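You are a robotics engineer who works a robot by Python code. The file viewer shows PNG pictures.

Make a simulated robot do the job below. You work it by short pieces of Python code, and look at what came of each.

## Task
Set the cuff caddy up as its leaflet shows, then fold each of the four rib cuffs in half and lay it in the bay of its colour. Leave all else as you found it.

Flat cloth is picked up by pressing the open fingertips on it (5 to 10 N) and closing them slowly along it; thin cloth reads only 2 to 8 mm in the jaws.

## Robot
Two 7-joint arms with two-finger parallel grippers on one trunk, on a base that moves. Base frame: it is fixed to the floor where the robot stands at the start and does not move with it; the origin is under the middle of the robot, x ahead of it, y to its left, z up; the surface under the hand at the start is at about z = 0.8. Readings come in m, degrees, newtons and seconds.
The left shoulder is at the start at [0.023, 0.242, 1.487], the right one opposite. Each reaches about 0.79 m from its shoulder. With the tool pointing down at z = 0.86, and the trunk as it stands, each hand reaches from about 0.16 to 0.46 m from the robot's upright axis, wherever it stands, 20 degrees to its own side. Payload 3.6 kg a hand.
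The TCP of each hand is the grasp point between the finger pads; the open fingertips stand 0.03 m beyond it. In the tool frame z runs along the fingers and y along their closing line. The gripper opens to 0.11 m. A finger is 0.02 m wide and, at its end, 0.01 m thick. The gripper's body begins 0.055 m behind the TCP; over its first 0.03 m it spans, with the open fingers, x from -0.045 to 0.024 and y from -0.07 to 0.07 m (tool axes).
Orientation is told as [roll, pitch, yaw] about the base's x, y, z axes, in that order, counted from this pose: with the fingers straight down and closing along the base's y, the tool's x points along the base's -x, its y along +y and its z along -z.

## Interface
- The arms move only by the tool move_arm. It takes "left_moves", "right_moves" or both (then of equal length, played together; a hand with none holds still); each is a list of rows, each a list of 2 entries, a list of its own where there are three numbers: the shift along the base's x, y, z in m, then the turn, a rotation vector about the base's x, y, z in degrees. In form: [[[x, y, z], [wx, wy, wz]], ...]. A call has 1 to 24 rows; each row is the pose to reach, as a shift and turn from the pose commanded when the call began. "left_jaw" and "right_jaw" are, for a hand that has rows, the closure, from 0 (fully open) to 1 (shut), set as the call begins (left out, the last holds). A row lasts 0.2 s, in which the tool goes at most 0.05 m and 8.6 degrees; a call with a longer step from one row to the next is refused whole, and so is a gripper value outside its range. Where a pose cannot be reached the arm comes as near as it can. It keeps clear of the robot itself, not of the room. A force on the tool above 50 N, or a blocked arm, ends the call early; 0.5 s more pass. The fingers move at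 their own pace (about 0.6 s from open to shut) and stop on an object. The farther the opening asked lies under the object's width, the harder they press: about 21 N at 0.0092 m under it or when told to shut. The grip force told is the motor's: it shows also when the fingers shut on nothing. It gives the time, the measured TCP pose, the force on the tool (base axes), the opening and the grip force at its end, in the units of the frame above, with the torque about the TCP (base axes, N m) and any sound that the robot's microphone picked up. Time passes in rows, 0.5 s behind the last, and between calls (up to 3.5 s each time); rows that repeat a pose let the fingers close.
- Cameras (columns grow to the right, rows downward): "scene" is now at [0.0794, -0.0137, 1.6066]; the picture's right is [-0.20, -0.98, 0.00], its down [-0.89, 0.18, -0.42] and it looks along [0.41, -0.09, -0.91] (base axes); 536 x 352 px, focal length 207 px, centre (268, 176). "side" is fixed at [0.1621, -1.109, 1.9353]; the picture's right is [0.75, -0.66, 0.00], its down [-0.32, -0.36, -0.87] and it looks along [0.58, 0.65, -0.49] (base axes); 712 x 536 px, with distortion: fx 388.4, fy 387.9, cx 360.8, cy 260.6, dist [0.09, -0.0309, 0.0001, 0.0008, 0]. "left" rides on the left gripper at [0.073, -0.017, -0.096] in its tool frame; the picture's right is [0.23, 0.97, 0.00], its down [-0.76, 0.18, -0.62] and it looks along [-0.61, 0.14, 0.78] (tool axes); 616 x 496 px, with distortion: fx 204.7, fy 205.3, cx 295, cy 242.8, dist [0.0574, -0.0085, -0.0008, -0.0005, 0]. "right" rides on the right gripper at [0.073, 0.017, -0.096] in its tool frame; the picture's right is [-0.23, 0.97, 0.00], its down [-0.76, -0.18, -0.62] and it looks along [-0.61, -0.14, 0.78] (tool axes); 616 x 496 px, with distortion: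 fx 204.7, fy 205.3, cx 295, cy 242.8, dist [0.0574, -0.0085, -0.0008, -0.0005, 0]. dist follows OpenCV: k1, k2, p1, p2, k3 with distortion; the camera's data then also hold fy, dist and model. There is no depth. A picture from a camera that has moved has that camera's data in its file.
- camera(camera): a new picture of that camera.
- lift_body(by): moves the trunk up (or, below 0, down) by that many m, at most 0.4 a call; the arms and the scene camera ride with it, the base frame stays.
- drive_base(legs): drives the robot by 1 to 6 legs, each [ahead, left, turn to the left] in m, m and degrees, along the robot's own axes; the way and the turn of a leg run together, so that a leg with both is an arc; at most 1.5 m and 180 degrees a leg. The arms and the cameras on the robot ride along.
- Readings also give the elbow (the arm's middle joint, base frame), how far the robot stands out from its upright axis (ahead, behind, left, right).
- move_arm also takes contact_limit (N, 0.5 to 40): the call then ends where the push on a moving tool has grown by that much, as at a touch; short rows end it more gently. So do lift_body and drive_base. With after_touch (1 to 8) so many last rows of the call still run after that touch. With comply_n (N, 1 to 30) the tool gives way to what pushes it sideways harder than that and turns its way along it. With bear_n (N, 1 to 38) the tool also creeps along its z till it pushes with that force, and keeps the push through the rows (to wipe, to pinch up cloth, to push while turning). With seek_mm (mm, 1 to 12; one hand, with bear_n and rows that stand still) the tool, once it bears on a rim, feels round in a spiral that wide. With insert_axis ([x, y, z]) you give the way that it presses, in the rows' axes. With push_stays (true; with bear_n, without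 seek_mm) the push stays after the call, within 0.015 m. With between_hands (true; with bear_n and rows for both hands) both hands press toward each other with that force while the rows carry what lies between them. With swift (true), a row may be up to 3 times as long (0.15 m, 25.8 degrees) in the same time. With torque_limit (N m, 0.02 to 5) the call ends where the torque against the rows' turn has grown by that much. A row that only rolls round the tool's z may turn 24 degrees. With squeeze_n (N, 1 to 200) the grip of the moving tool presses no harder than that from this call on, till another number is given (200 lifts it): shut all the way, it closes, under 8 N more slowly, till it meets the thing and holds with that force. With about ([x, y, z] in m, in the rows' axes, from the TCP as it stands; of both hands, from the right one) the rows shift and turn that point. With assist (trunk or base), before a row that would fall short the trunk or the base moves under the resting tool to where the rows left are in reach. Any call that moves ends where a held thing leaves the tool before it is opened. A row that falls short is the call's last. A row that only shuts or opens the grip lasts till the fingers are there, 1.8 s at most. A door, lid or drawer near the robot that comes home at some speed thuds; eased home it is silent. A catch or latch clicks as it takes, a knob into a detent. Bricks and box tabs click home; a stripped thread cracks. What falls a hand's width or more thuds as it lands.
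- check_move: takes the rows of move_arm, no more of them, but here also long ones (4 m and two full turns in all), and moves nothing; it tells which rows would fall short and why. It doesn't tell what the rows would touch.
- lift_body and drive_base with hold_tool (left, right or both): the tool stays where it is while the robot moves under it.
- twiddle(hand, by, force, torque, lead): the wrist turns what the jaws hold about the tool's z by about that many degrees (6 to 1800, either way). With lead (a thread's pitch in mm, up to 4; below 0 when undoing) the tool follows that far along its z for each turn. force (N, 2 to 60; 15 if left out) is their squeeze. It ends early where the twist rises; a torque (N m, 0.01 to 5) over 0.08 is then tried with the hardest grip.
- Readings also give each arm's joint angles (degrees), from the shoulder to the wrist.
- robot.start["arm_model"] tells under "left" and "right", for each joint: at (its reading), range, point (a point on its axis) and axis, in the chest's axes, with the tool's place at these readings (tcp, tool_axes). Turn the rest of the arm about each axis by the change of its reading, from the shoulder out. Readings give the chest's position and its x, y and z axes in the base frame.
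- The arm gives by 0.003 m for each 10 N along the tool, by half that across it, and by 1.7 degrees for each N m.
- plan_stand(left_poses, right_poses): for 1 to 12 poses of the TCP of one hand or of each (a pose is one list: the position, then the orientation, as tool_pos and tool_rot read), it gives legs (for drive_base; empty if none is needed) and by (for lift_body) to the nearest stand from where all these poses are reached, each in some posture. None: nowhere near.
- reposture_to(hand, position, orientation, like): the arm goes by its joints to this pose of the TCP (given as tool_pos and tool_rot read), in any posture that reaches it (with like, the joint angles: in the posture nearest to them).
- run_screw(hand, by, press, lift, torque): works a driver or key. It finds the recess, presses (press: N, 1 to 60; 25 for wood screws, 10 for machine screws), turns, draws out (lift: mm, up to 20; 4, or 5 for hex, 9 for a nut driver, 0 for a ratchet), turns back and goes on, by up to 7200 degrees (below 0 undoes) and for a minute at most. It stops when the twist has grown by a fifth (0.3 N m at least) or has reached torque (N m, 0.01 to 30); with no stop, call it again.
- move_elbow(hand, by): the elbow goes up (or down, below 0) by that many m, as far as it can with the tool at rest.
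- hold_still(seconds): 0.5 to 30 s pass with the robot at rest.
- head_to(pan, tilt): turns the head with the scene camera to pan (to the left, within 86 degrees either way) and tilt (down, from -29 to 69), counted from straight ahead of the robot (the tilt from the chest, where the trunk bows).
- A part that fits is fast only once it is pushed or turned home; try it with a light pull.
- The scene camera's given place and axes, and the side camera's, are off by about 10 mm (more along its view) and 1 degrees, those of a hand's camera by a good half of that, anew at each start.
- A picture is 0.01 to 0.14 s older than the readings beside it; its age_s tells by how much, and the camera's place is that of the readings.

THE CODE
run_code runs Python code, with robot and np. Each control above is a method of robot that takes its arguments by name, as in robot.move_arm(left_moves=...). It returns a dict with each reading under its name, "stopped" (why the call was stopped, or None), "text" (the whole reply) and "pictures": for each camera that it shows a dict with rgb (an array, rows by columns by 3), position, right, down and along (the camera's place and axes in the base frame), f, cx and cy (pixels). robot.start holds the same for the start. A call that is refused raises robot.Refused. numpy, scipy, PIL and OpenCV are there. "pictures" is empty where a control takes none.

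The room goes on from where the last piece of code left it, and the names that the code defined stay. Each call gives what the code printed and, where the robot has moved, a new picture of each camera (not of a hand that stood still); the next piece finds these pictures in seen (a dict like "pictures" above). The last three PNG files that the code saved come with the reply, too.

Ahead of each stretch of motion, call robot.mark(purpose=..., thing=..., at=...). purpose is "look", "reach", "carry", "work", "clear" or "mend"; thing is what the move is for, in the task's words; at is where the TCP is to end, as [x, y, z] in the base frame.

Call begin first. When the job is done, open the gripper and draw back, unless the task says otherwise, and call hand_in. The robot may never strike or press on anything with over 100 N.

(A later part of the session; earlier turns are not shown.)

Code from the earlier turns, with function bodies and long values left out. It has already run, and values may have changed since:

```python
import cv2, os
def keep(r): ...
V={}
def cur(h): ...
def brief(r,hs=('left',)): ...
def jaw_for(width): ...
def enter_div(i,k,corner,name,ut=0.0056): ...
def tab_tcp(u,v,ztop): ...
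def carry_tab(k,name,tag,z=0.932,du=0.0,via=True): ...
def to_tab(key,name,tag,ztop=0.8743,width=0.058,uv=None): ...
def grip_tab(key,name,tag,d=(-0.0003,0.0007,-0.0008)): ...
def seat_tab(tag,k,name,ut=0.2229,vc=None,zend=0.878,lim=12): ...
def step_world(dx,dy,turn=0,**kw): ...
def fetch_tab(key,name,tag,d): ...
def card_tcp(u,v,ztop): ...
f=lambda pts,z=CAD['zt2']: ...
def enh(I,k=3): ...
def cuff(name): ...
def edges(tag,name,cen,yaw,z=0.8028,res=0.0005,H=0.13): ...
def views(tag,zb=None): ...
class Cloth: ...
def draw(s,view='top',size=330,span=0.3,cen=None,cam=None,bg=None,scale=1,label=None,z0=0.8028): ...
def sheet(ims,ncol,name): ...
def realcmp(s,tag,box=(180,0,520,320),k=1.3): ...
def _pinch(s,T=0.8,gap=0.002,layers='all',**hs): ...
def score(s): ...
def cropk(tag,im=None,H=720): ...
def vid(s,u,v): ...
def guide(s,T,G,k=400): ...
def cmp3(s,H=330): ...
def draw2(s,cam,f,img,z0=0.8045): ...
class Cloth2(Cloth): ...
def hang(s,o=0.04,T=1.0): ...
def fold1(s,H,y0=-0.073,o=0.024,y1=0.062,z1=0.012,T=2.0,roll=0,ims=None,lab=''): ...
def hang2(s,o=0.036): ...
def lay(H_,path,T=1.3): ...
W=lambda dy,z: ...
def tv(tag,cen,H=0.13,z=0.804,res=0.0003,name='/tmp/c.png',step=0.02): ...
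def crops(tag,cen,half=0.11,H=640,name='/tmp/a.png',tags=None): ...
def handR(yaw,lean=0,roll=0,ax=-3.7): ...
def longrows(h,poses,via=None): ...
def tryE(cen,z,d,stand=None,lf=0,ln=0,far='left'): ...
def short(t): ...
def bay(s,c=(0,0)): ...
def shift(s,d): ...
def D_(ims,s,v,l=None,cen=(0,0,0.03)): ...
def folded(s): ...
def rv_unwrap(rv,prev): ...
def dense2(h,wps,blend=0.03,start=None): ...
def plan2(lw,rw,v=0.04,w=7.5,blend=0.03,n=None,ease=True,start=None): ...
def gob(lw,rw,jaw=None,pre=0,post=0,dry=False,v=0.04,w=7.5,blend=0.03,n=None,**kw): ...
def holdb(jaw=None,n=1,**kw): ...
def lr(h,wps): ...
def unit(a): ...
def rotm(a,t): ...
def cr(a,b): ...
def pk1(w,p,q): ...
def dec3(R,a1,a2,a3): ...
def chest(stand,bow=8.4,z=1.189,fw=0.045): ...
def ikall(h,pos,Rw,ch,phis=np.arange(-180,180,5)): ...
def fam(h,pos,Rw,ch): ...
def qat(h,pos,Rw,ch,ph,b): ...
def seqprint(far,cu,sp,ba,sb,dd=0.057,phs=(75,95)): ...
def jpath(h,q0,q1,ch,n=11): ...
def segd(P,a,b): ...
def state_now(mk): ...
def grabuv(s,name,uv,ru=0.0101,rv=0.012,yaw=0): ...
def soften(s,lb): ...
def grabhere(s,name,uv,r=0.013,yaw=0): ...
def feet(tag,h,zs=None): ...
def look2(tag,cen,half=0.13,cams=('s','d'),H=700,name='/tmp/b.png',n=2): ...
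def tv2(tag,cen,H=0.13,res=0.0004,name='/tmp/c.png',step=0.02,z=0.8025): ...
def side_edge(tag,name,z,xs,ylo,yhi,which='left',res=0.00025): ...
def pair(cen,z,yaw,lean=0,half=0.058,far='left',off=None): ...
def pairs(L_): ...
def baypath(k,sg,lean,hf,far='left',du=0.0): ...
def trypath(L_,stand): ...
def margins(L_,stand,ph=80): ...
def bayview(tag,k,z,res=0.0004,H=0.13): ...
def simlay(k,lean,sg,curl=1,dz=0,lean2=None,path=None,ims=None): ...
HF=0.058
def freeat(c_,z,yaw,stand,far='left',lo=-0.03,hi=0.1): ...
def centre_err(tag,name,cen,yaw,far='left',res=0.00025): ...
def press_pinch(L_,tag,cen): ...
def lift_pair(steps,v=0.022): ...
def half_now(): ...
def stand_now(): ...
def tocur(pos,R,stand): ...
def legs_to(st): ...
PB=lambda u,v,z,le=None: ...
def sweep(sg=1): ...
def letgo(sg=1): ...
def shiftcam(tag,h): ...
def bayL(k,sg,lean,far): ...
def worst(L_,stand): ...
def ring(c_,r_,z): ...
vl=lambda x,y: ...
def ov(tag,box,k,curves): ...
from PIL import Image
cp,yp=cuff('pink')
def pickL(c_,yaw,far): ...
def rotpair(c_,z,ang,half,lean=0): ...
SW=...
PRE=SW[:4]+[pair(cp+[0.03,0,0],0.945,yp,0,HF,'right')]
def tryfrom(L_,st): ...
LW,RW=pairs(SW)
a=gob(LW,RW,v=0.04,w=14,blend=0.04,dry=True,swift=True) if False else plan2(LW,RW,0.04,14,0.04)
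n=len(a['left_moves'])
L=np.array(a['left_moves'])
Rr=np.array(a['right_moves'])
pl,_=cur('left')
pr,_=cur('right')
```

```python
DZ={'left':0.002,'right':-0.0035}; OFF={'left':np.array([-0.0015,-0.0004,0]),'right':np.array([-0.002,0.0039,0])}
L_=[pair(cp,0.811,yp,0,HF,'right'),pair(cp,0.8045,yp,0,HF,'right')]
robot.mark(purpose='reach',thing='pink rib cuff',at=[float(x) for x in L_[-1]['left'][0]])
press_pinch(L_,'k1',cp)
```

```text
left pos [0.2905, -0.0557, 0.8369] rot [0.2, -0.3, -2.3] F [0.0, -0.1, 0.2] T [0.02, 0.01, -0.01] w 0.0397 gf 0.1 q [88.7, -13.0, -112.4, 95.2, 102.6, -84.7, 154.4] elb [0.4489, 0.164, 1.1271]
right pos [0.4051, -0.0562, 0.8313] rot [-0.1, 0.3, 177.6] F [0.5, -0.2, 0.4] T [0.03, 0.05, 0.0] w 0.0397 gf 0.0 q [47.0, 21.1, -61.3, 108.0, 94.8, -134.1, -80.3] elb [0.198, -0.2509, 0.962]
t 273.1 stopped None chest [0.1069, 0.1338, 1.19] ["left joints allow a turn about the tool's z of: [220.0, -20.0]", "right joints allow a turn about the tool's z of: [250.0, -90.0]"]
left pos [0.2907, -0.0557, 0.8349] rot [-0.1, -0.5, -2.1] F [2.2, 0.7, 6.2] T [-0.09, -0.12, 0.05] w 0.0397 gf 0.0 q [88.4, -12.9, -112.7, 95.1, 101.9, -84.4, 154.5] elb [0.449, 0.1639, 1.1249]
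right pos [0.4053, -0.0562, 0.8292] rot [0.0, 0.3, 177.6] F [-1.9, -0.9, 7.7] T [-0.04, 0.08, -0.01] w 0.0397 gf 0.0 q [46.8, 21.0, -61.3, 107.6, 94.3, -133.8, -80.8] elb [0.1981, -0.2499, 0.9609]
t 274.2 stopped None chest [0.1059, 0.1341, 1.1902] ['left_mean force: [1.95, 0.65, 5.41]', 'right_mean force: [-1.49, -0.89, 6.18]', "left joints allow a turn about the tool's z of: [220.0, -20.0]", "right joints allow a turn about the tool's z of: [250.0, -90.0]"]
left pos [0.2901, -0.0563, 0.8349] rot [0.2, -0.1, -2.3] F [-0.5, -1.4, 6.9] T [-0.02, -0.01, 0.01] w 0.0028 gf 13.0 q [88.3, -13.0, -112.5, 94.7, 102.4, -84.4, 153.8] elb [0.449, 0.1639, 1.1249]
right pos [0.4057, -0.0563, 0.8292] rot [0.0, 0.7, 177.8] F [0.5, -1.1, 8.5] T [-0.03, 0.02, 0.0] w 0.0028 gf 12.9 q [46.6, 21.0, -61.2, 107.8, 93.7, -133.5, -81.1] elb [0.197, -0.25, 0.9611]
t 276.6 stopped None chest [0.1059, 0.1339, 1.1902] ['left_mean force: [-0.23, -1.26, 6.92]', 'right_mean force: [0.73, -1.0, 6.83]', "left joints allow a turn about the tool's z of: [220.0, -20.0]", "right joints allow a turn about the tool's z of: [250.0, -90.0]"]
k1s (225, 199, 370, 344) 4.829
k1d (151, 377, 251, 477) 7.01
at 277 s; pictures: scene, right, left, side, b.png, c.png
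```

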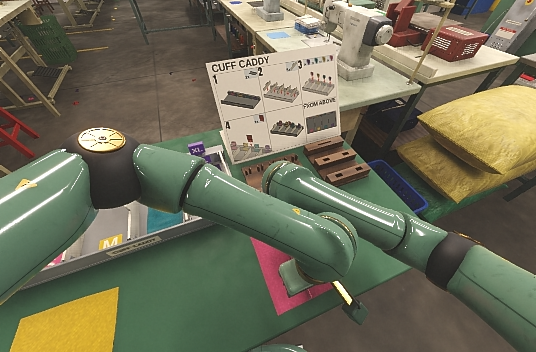

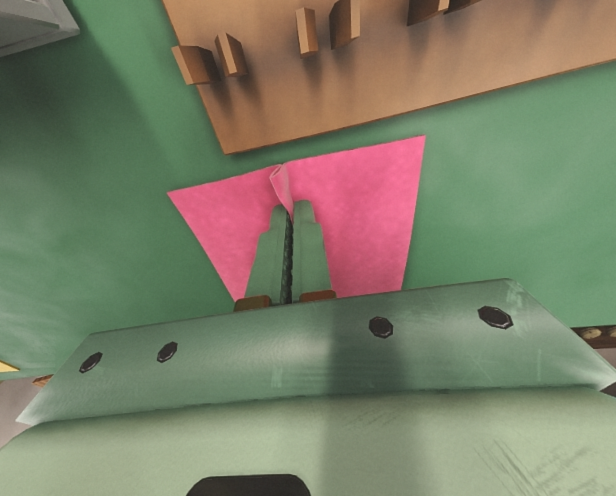

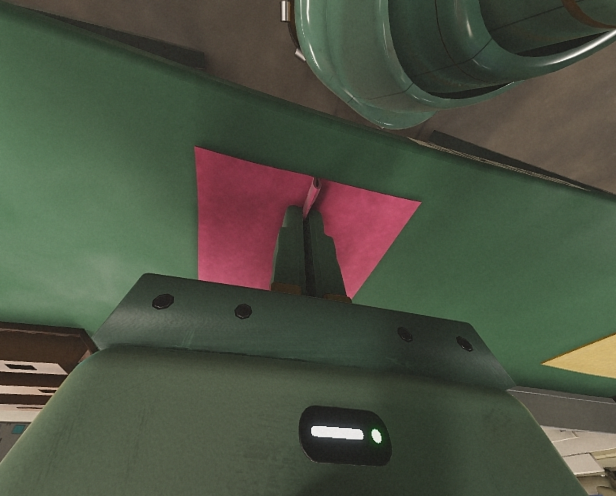

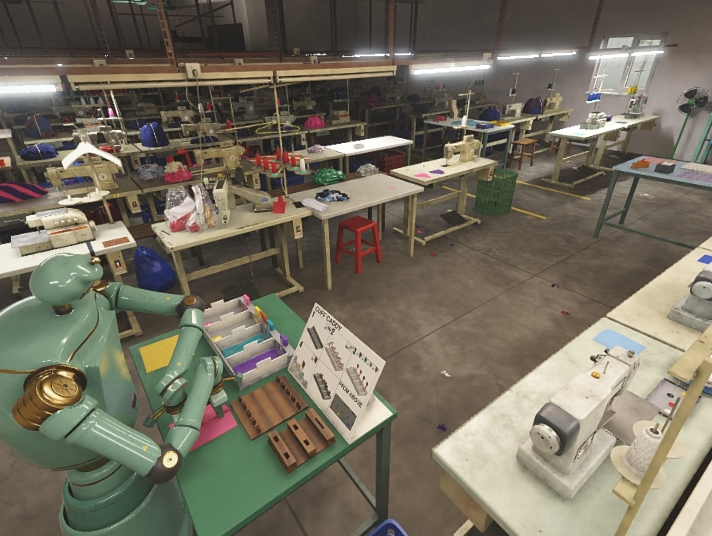

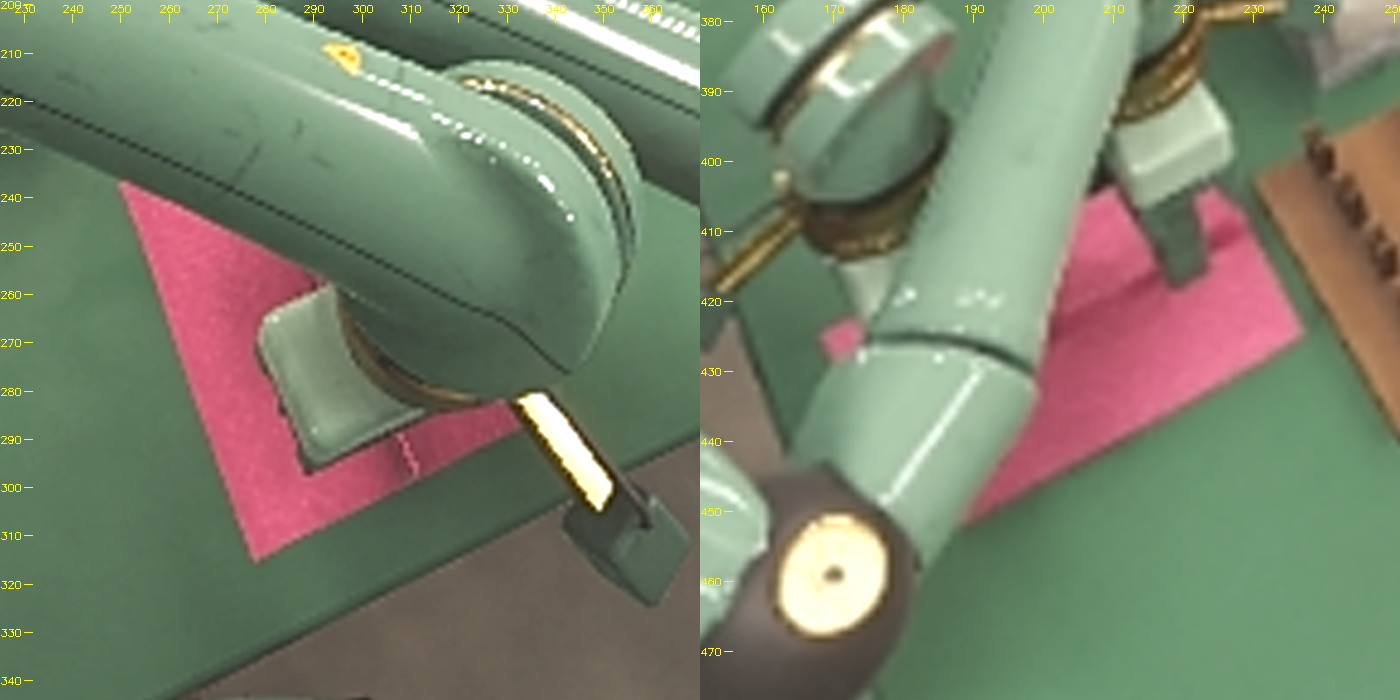

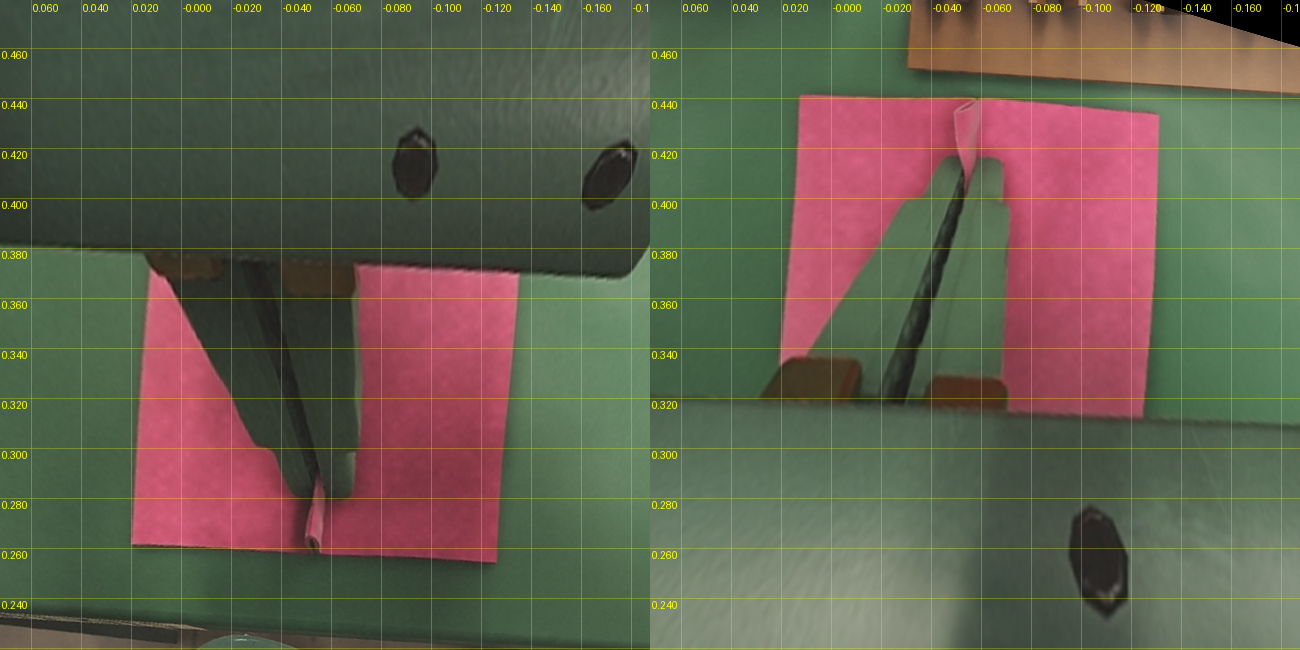

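```python
DZ={'left':0.003,'right':-0.004}
pl,_=cur('left')
robot.mark(purpose='work',thing='pink rib cuff',at=[float(x) for x in pl+[0.025,0.01,0.143]])
r=lift_pair([np.array([0,0,0.05]),np.array([0.004,0,0.09]),np.array([0.025,0.01,0.143])])
look2('k2',[0.37,-0.05,0.91],cams=('d','','r'),H=500)
st=[0.08,0.29,27.5]; lg=legs_to(st); print(lg,half_now())
```

```text
left pos [0.3154, -0.0463, 0.9758] rot [0.4, -0.2, -2.5] F [-0.1, -0.5, -0.3] T [0.06, -0.01, 0.0] w 0.0028 gf 12.7 q [109.4, -7.3, -102.2, 104.0, 123.9, -89.0, 152.9] elb [0.4679, 0.1868, 1.2399]
right pos [0.4299, -0.046, 0.9699] rot [0.0, 0.4, 177.7] F [-0.1, -0.4, -0.2] T [0.06, -0.01, 0.0] w 0.0028 gf 13.0 q [74.2, 20.7, -68.0, 110.4, 126.0, -140.0, -61.7] elb [0.275, -0.2759, 1.0741]
t 278.7 stopped None chest [0.1069, 0.1336, 1.19] ["left joints allow a turn about the tool's z of: [360.0, -50.0]", "right joints allow a turn about the tool's z of: [290.0, -120.0]"]
k2d (150, 350, 252, 452) 4.904
k2 (144, 19, 462, 337) 1.573
k2r (119, -7, 467, 340) 1.436
[[0.03077288367628299, 0.1412521820368, 47.61075019949831]] 0.0574647759222733
at 280 s; pictures: scene, right, left, side, b.png
```

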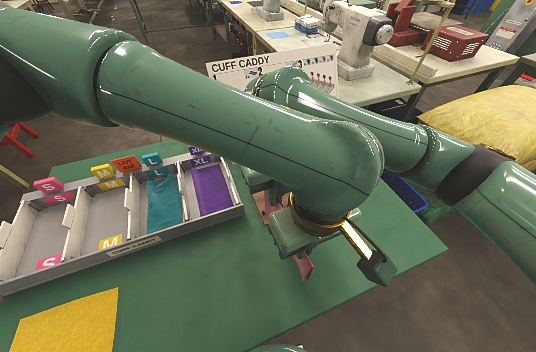

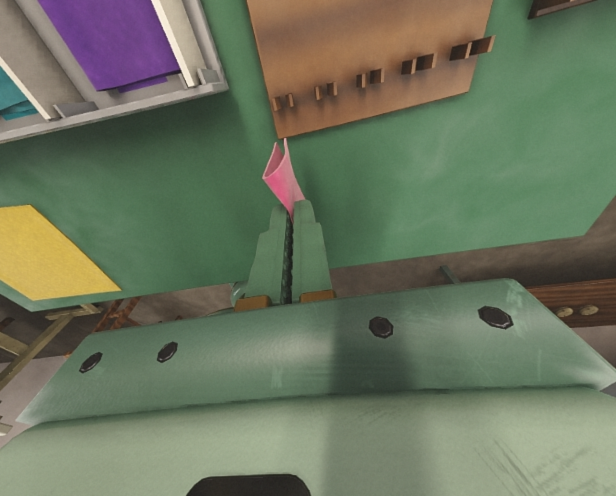

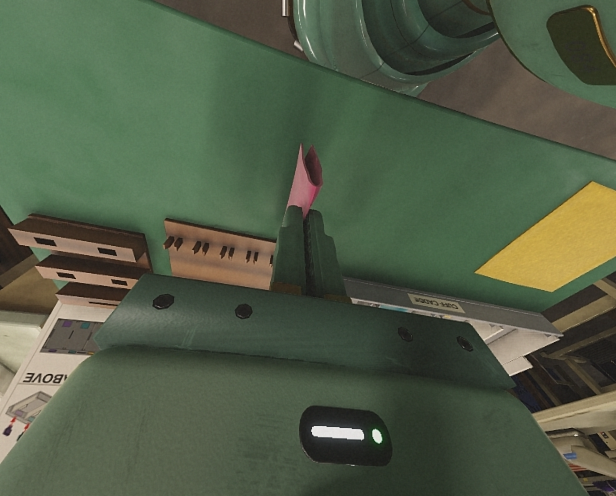

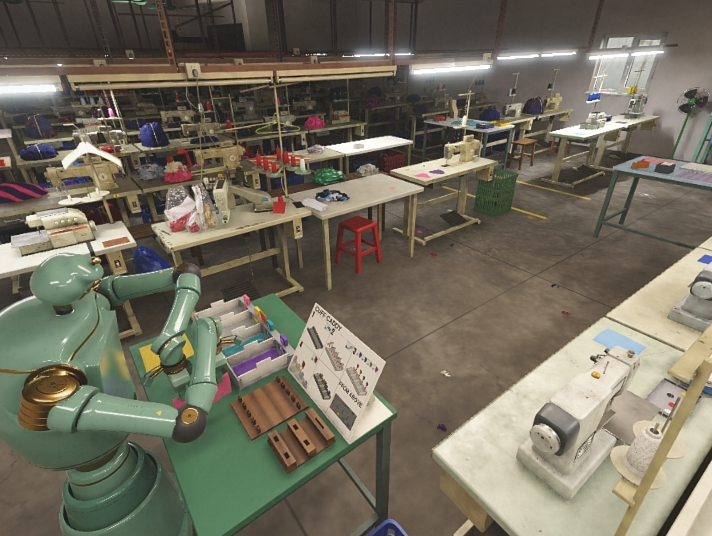

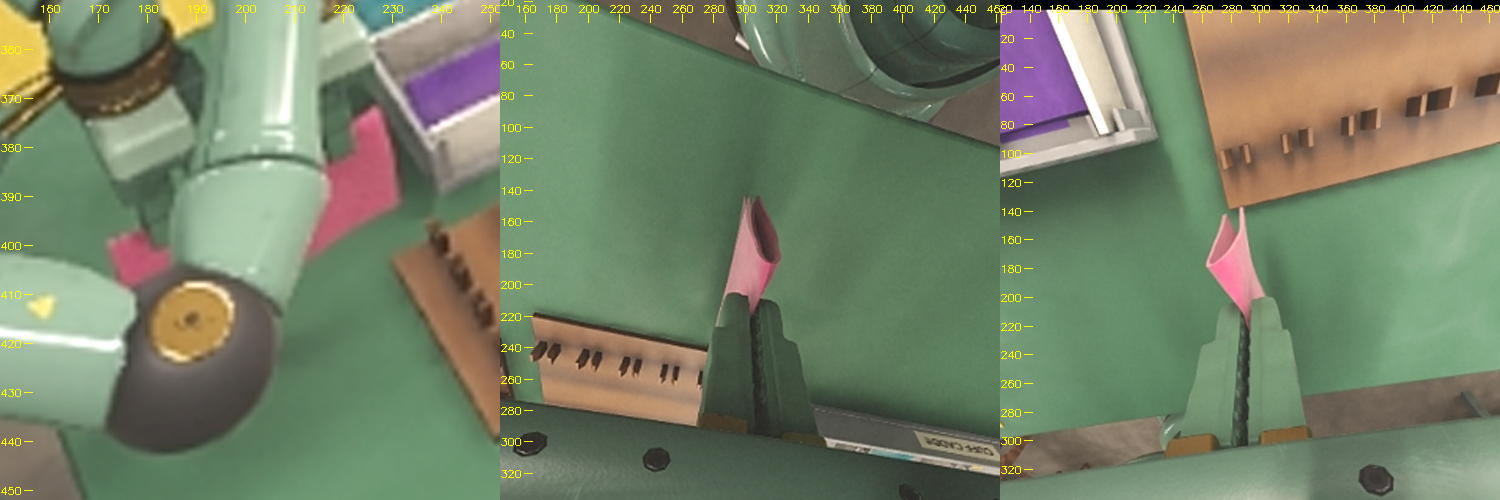

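```python
ims=[]
for t in ['p2','p3','p4','p5','k2']:
    for s in ('','r'):
        a=V[t+s]['rgb'].astype(np.uint8)[90:290,200:400]; ims.append(cv2.resize(a,(400,400),interpolation=cv2.INTER_CUBIC))
rows=[np.hstack(ims[0::2]),np.hstack(ims[1::2])]
Image.fromarray(np.vstack(rows)).save('/tmp/a.png')
```

```text
at 280 s; pictures: a.png
```

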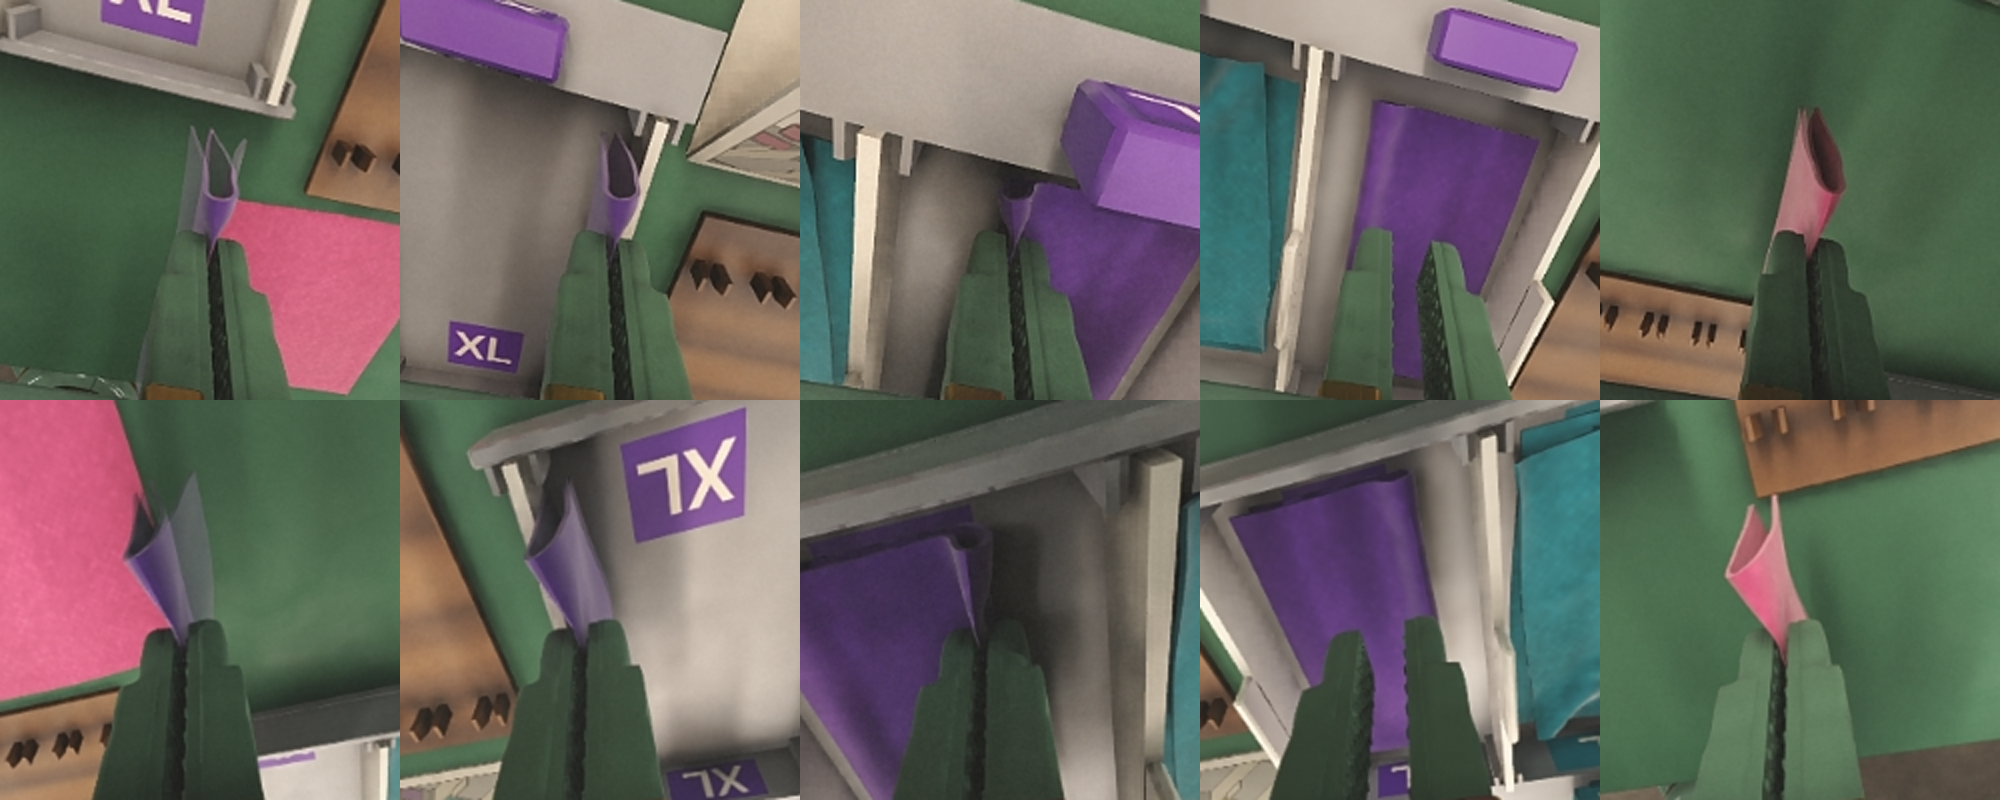

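```python
K=3; LE=1.5; DU=-0.001; FAR='right'; hf=half_now()
robot.mark(purpose='carry',thing='pink rib cuff',at=[float(x) for x in PB(0,0.046,0.897)['left'][0]])
r=keep(robot.drive_base(legs=lg)); brief(r,('left','right')); print(stand_now())
look2('k3',[0.6475,0.4464,0.85],cams=('d','s'),half=0.2,H=600)
```

```text
left pos [0.3992, 0.3461, 0.9753] rot [0.1, -0.1, 45.3] F [0.0, -0.3, -0.2] T [0.04, 0.01, -0.02] w 0.0028 gf 12.8 q [121.6, -10.6, -110.9, 104.4, 128.5, -72.5, 144.2] elb [0.3211, 0.5919, 1.2959]
right pos [0.477, 0.4294, 0.9697] rot [0.0, 0.4, -135.0] F [0.0, 0.1, 0.1] T [-0.01, 0.01, -0.02] w 0.0028 gf 12.7 q [74.4, 20.8, -68.0, 110.5, 126.2, -140.0, -61.5] elb [0.542, 0.1598, 1.0739]
t 283.6 stopped None chest [0.1261, 0.3143, 1.1886] []
[np.float64(0.08075333330768174), np.float64(0.2909616234520095), np.float64(27.23332916324473)]
k3d (166, 261, 276, 371) 5.407
k3s (205, 115, 350, 260) 4.14
at 285 s; pictures: scene, right, left, side, b.png
```

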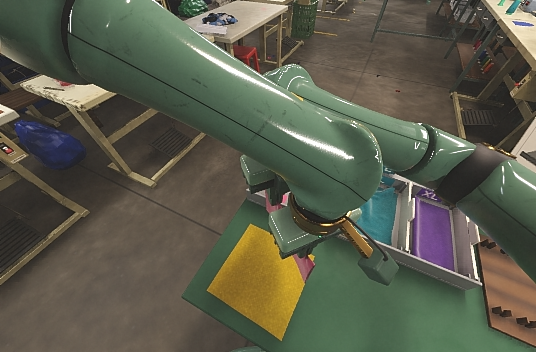

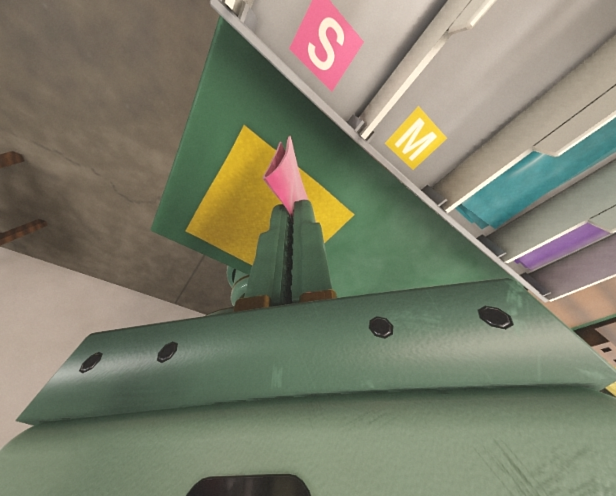

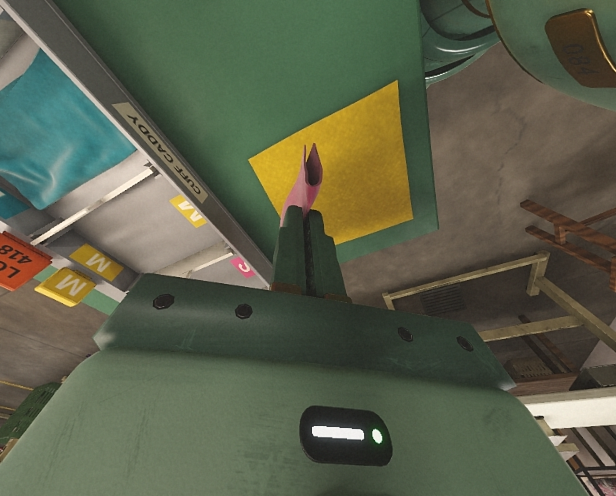

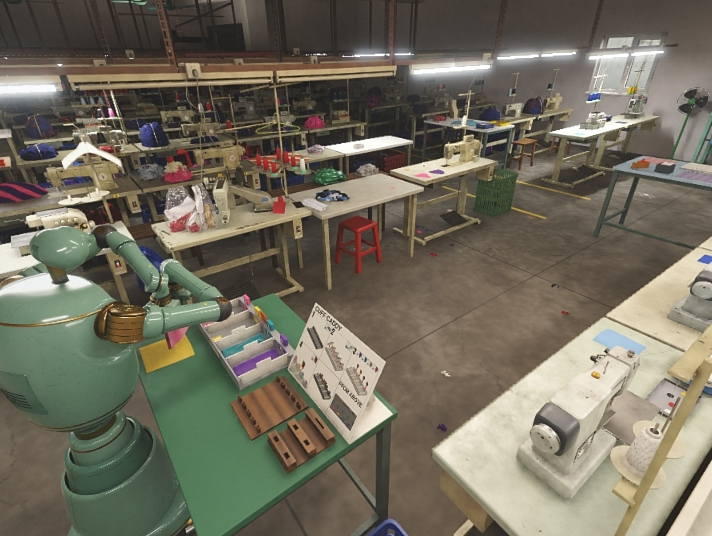

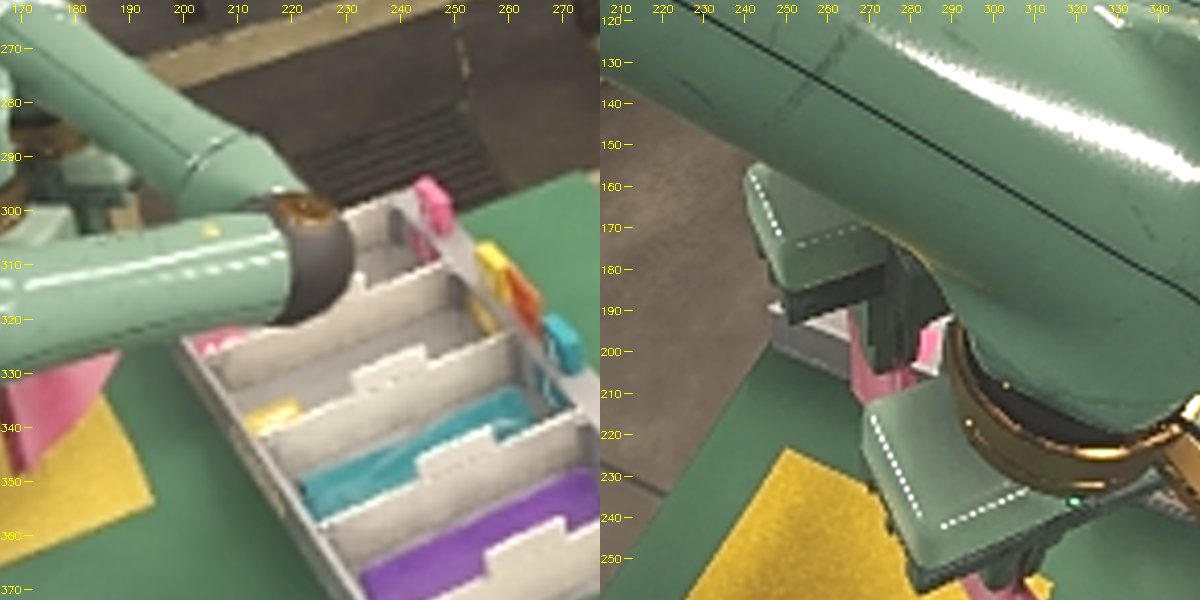

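```python
Image.fromarray(bayview('k3',3,0.859).astype(np.uint8)).save('/tmp/a.png')
pl,_=cur('left'); pr,_=cur('right'); c0=((pl+pr)/2)[:2]
mid=lambda c_,yw,le=0:pair(c_,0.945,yw,le,hf,'right')
CAR=[mid(c0+[0.035,0.02],33),mid(c0+[0.07,0.04],20),mid(c0+[0.105,0.06],8,1),PB(-0.06,0.02,0.945),PB(-0.003,0.026,0.935),PB(0,0.036,0.91),PB(0,0.046,0.897)]
print(c0,[np.round(p['left'][0],3) for p in CAR])
sg=-1
full=CAR+[PB(0,-0.034*sg,0.885),PB(0,-0.010*sg,0.862),PB(0,0.022*sg,0.823),PB(0,0.033*sg,0.824),PB(0,0.033*sg,0.865),PB(-0.01,0.02*sg,0.912,5)]
print(trypath(full,stand_now()),margins(full,stand_now()))
a=gob(*pairs(CAR),v=0.028,w=6,dry=True)
L=np.array(a['left_moves']); Rr=np.array(a['right_moves'])
print([round(np.linalg.norm((pl+L[i,0]-pr-Rr[i,0])[:2]),4) for i in range(len(L))])
```

```text
[0.4378 0.3868] [array([0.423, 0.375, 0.978]), array([0.452, 0.407, 0.978]), array([0.484, 0.438, 0.978]), array([0.528, 0.474, 0.978]), array([0.586, 0.476, 0.968]), array([0.589, 0.486, 0.943]), array([0.59 , 0.496, 0.93 ])]
OK l dmax 0.577 dmin 0.424 q2min -17; r dmax 0.593 dmin 0.427 q2min 2
13 every row is in reach
[np.float64(0.1156), np.float64(0.1159), np.float64(0.1159), np.float64(0.1156), np.float64(0.1153), np.float64(0.1149), np.float64(0.1145), np.float64(0.114), np.float64(0.1141), np.float64(0.1142), np.float64(0.1142), np.float64(0.1142), np.float64(0.1142)]
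at 285 s; pictures: scene, side, a.png
```

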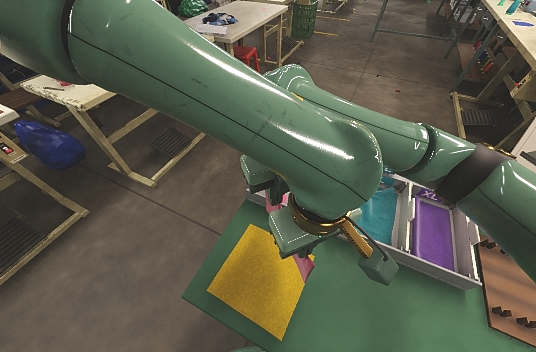

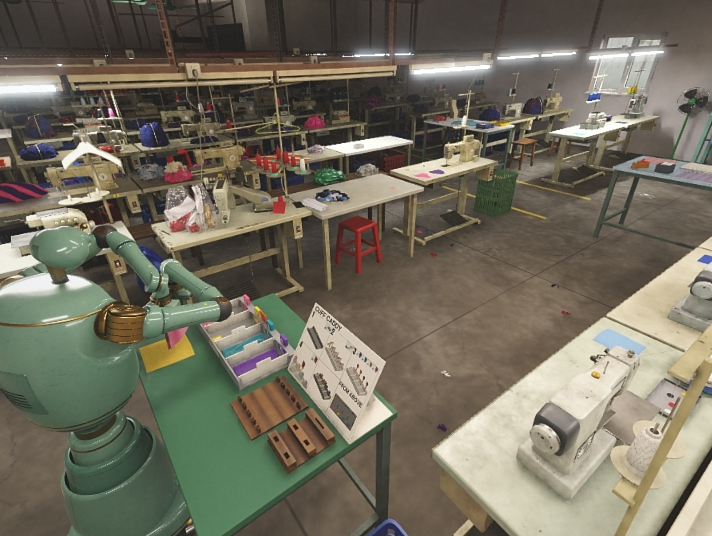

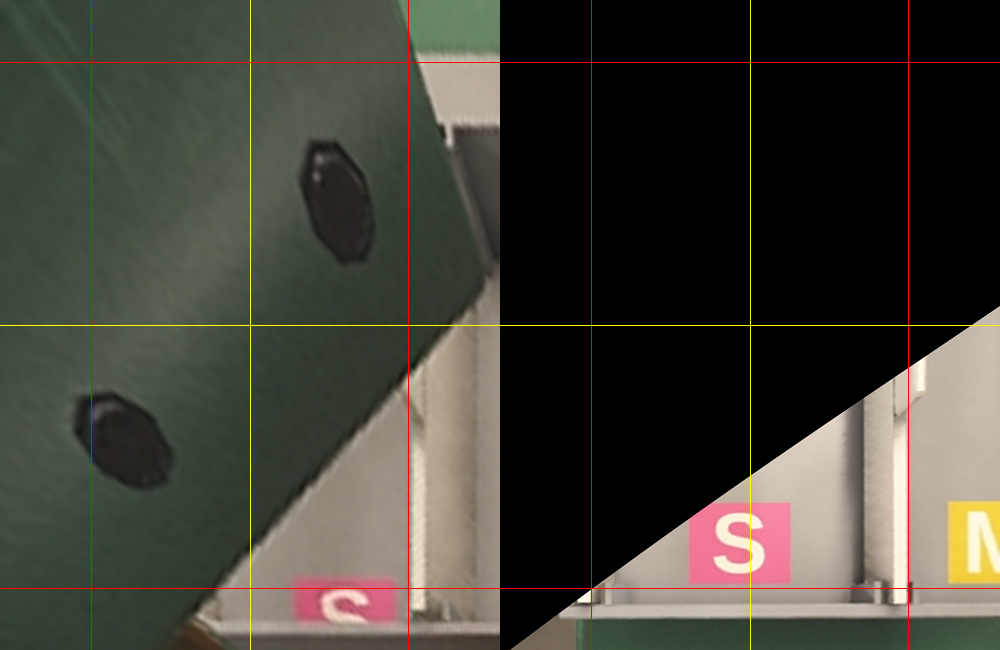

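```python
OFF={'left':np.array([-0.002,-0.002,0]),'right':np.array([-0.002,0.0035,0])}; hf=0.0577; DU=-0.001
CAR=[mid(c0+[0.035,0.02],33),mid(c0+[0.07,0.04],20),mid(c0+[0.105,0.06],8,1),PB(-0.06,0.02,0.945),PB(-0.003,0.026,0.935),PB(0,0.036,0.91),PB(0,0.045,0.897)]
robot.mark(purpose='carry',thing='pink rib cuff',at=[float(x) for x in CAR[-1]['left'][0]])
r=gob(*pairs(CAR),v=0.026,w=6)
look2('k4',[0.6475,0.4464,0.85],cams=('d','','r'),half=0.15,H=500)
Image.fromarray(np.vstack([bayview('k4',3,0.859),bayview('p3',0,0.859)]).astype(np.uint8)).save('/tmp/a.png')
```

```text
left pos [0.5891, 0.4949, 0.9306] rot [0.0, -1.5, -3.6] F [0.8, -0.4, 0.1] T [0.06, 0.07, 0.01] w 0.0028 gf 12.6 q [97.3, -5.0, -102.6, 56.6, 123.0, -92.8, 58.2] elb [0.332, 0.629, 1.173]
right pos [0.7045, 0.492, 0.923] rot [0.0, 1.7, 176.5] F [0.0, 0.0, 0.1] T [-0.01, 0.05, 0.01] w 0.0028 gf 12.7 q [82.6, -0.1, -57.8, 33.2, 90.0, -112.5, -84.7] elb [0.513, 0.2691, 1.1149]
t 288.9 stopped None chest [0.1267, 0.3141, 1.1881] ["left joints allow a turn about the tool's z of: [240.0, -130.0]", "right joints allow a turn about the tool's z of: [250.0, -80.0]"]
k4d (180, 273, 263, 356) 6.011
k4 (15, -67, 426, 343) 1.216
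Traceback (most recent call last):
  File "code165", line 5, in <module>
    look2('k4',[0.6475,0.4464,0.85],cams=('d','','r'),half=0.15,H=500)
    ~~~~~^^^^^^^^^^^^^^^^^^^^^^^^^^^^^^^^^^^^^^^^^^^^^^^^^^^^^^^^^^^^^
  File "code126", line 3, in look2
    crops(tag,cen,half=half,tags=[tag+c for c in cams],name=name,H=H)
    ~~~~~^^^^^^^^^^^^^^^^^^^^^^^^^^^^^^^^^^^^^^^^^^^^^^^^^^^^^^^^^^^^
  File "code103", line 5, in crops
    b=(int(m[0]-w),int(m[1]-w),int(m[0]+w),int(m[1]+w)); k=H/(2*w); M=np.array([[k,0,-b[0]*k],[0,k,-b[1]*k]])
       ~~~^^^^^^^^
ValueError: cannot convert float NaN to integer
at 290 s; pictures: scene, right, left, side
```

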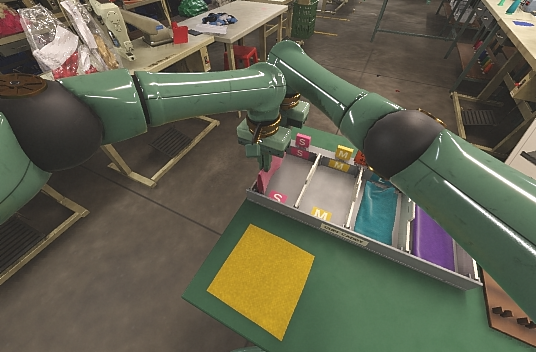

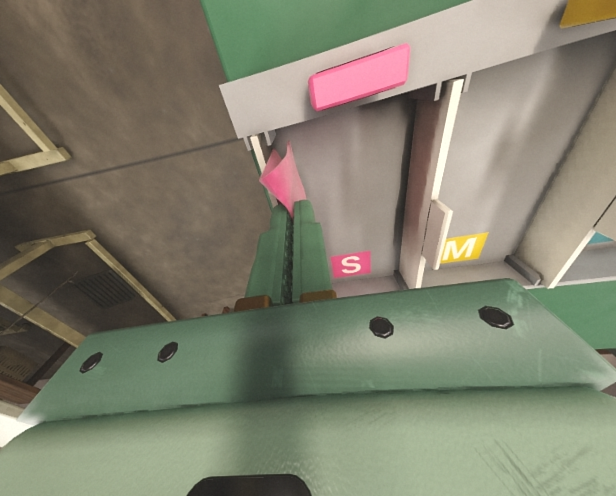

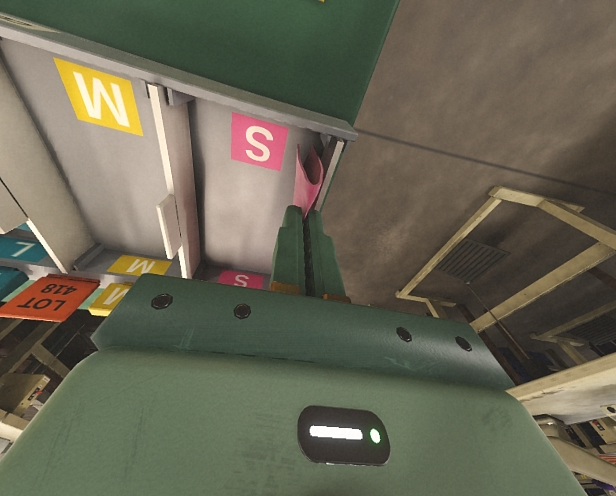

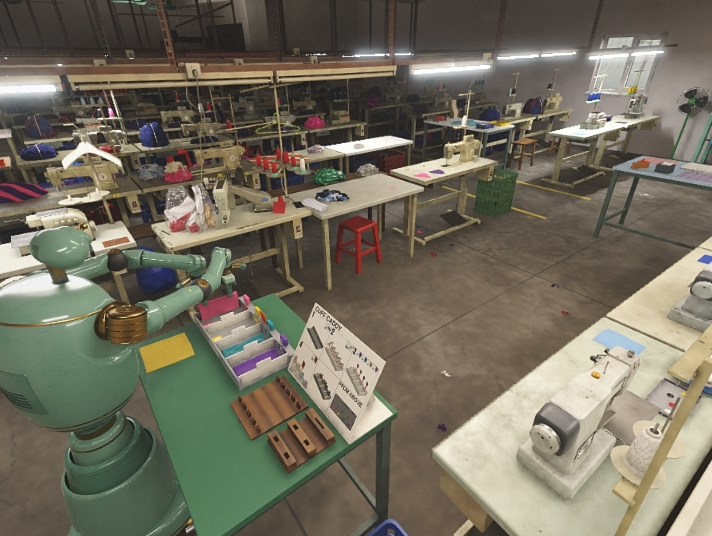

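```python
Image.fromarray(np.vstack([bayview('k4',3,0.859),bayview('p3',0,0.859)]).astype(np.uint8)).save('/tmp/a.png')
look2('k4',[0.6475,0.4464,0.85],cams=('d','s'),half=0.13,H=650)
ims=[cv2.resize(V['k4'+s]['rgb'].astype(np.uint8)[80:280,200:400],(600,600),interpolation=cv2.INTER_CUBIC) for s in ('','r')]
Image.fromarray(np.hstack(ims)).save('/tmp/c.png')
```

```text
k4d (186, 278, 258, 350) 9.018
k4s (237, 131, 330, 224) 6.967
at 290 s; pictures: a.png, b.png, c.png
```

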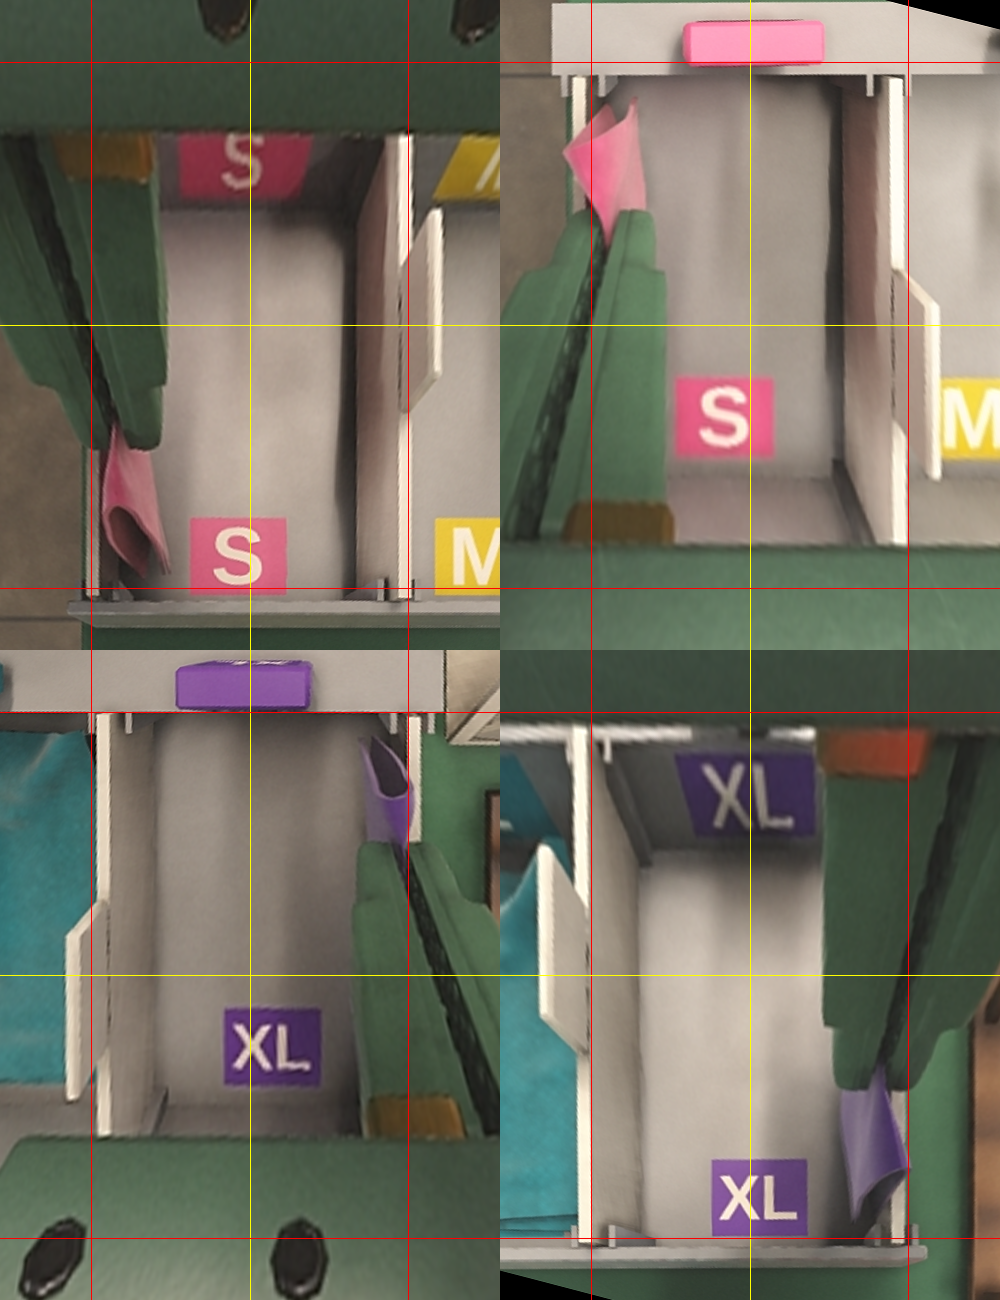

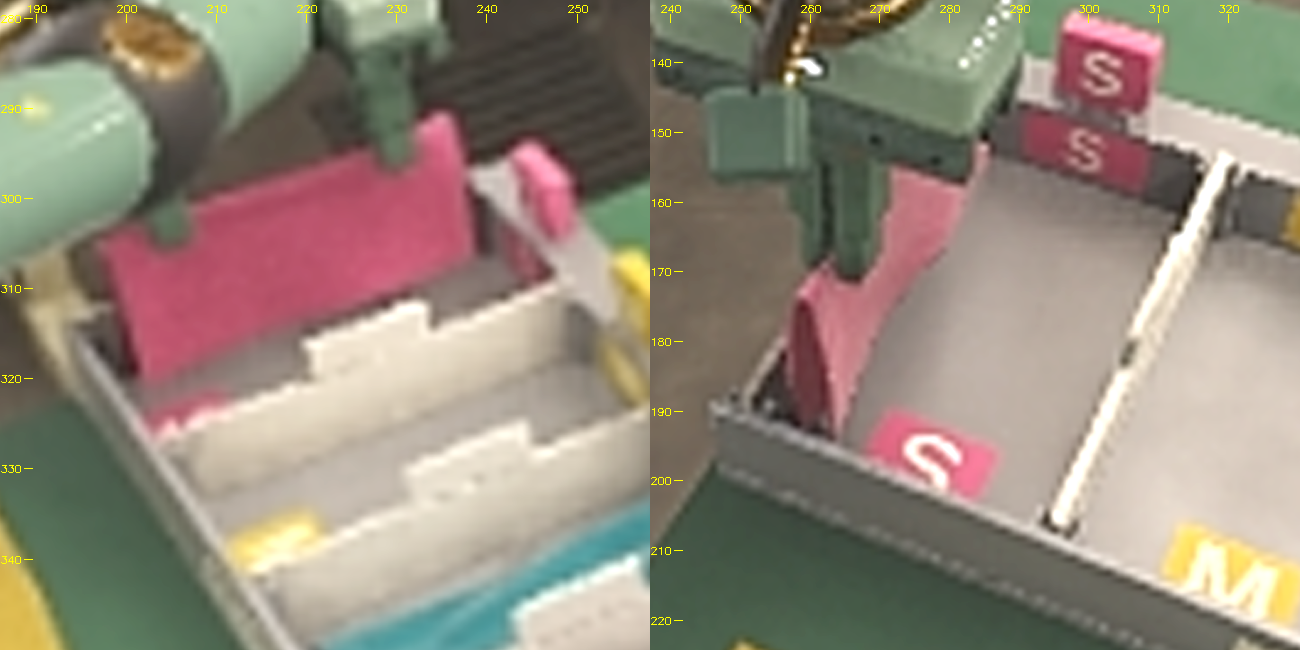

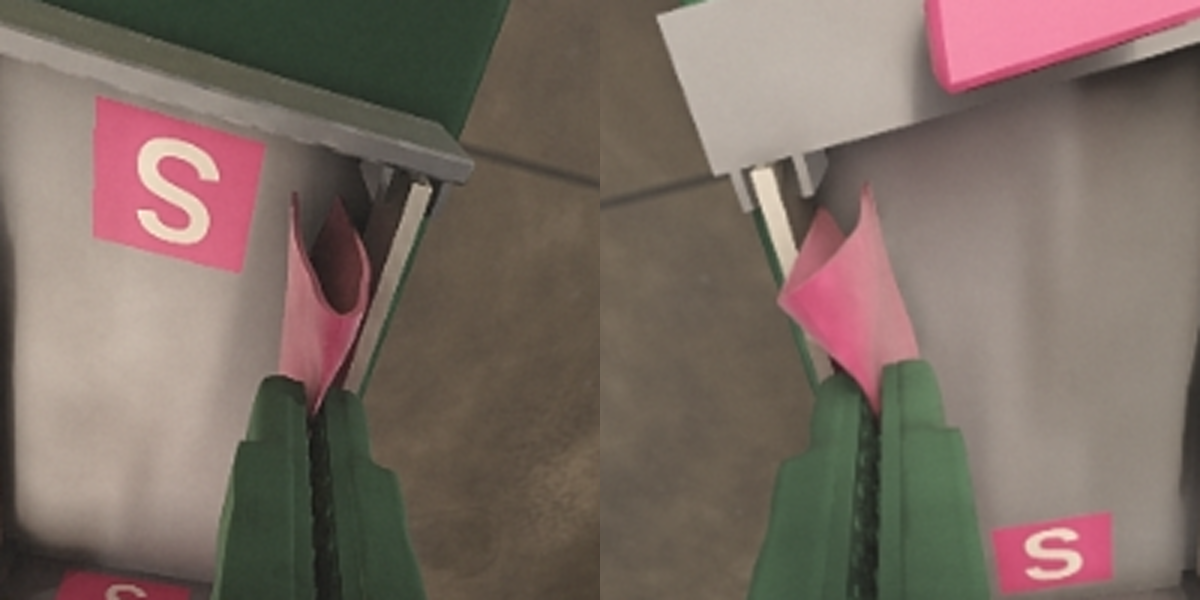

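```python
OFF={'left':np.array([-0.002,0.0,0]),'right':np.array([-0.002,0.0045,0])}; DU=-0.003
robot.mark(purpose='carry',thing='pink rib cuff',at=[float(x) for x in PB(0,-0.022,0.823)['left'][0]])
r=sweep(-1)
look2('k5',[0.6475,0.4464,0.83],cams=('d','s'),half=0.13,H=650)
Image.fromarray(bayview('k5',3,0.816).astype(np.uint8)).save('/tmp/a.png')
```

```text
left pos [0.5827, 0.4282, 0.8565] rot [0.0, -1.4, -3.6] F [0.3, -0.5, 0.3] T [0.06, 0.0, 0.02] w 0.0028 gf 12.6 q [88.1, -15.3, -105.3, 47.8, 115.4, -86.6, 58.9] elb [0.3391, 0.572, 1.125]
right pos [0.6974, 0.4254, 0.8488] rot [0.0, 1.6, 176.1] F [-0.2, 0.0, 0.3] T [0.02, 0.01, 0.02] w 0.0028 gf 12.9 q [69.5, 13.9, -58.1, 54.6, 87.9, -110.5, -81.0] elb [0.524, 0.189, 1.0498]
t 292.0 stopped None chest [0.1267, 0.314, 1.1881] ["left joints allow a turn about the tool's z of: [230.0, -120.0]", "right joints allow a turn about the tool's z of: [250.0, -90.0]"]
k5d (187, 281, 258, 353) 9.067
k5s (238, 136, 329, 227) 7.142
at 292 s; pictures: scene, right, left, side, b.png, a.png
```

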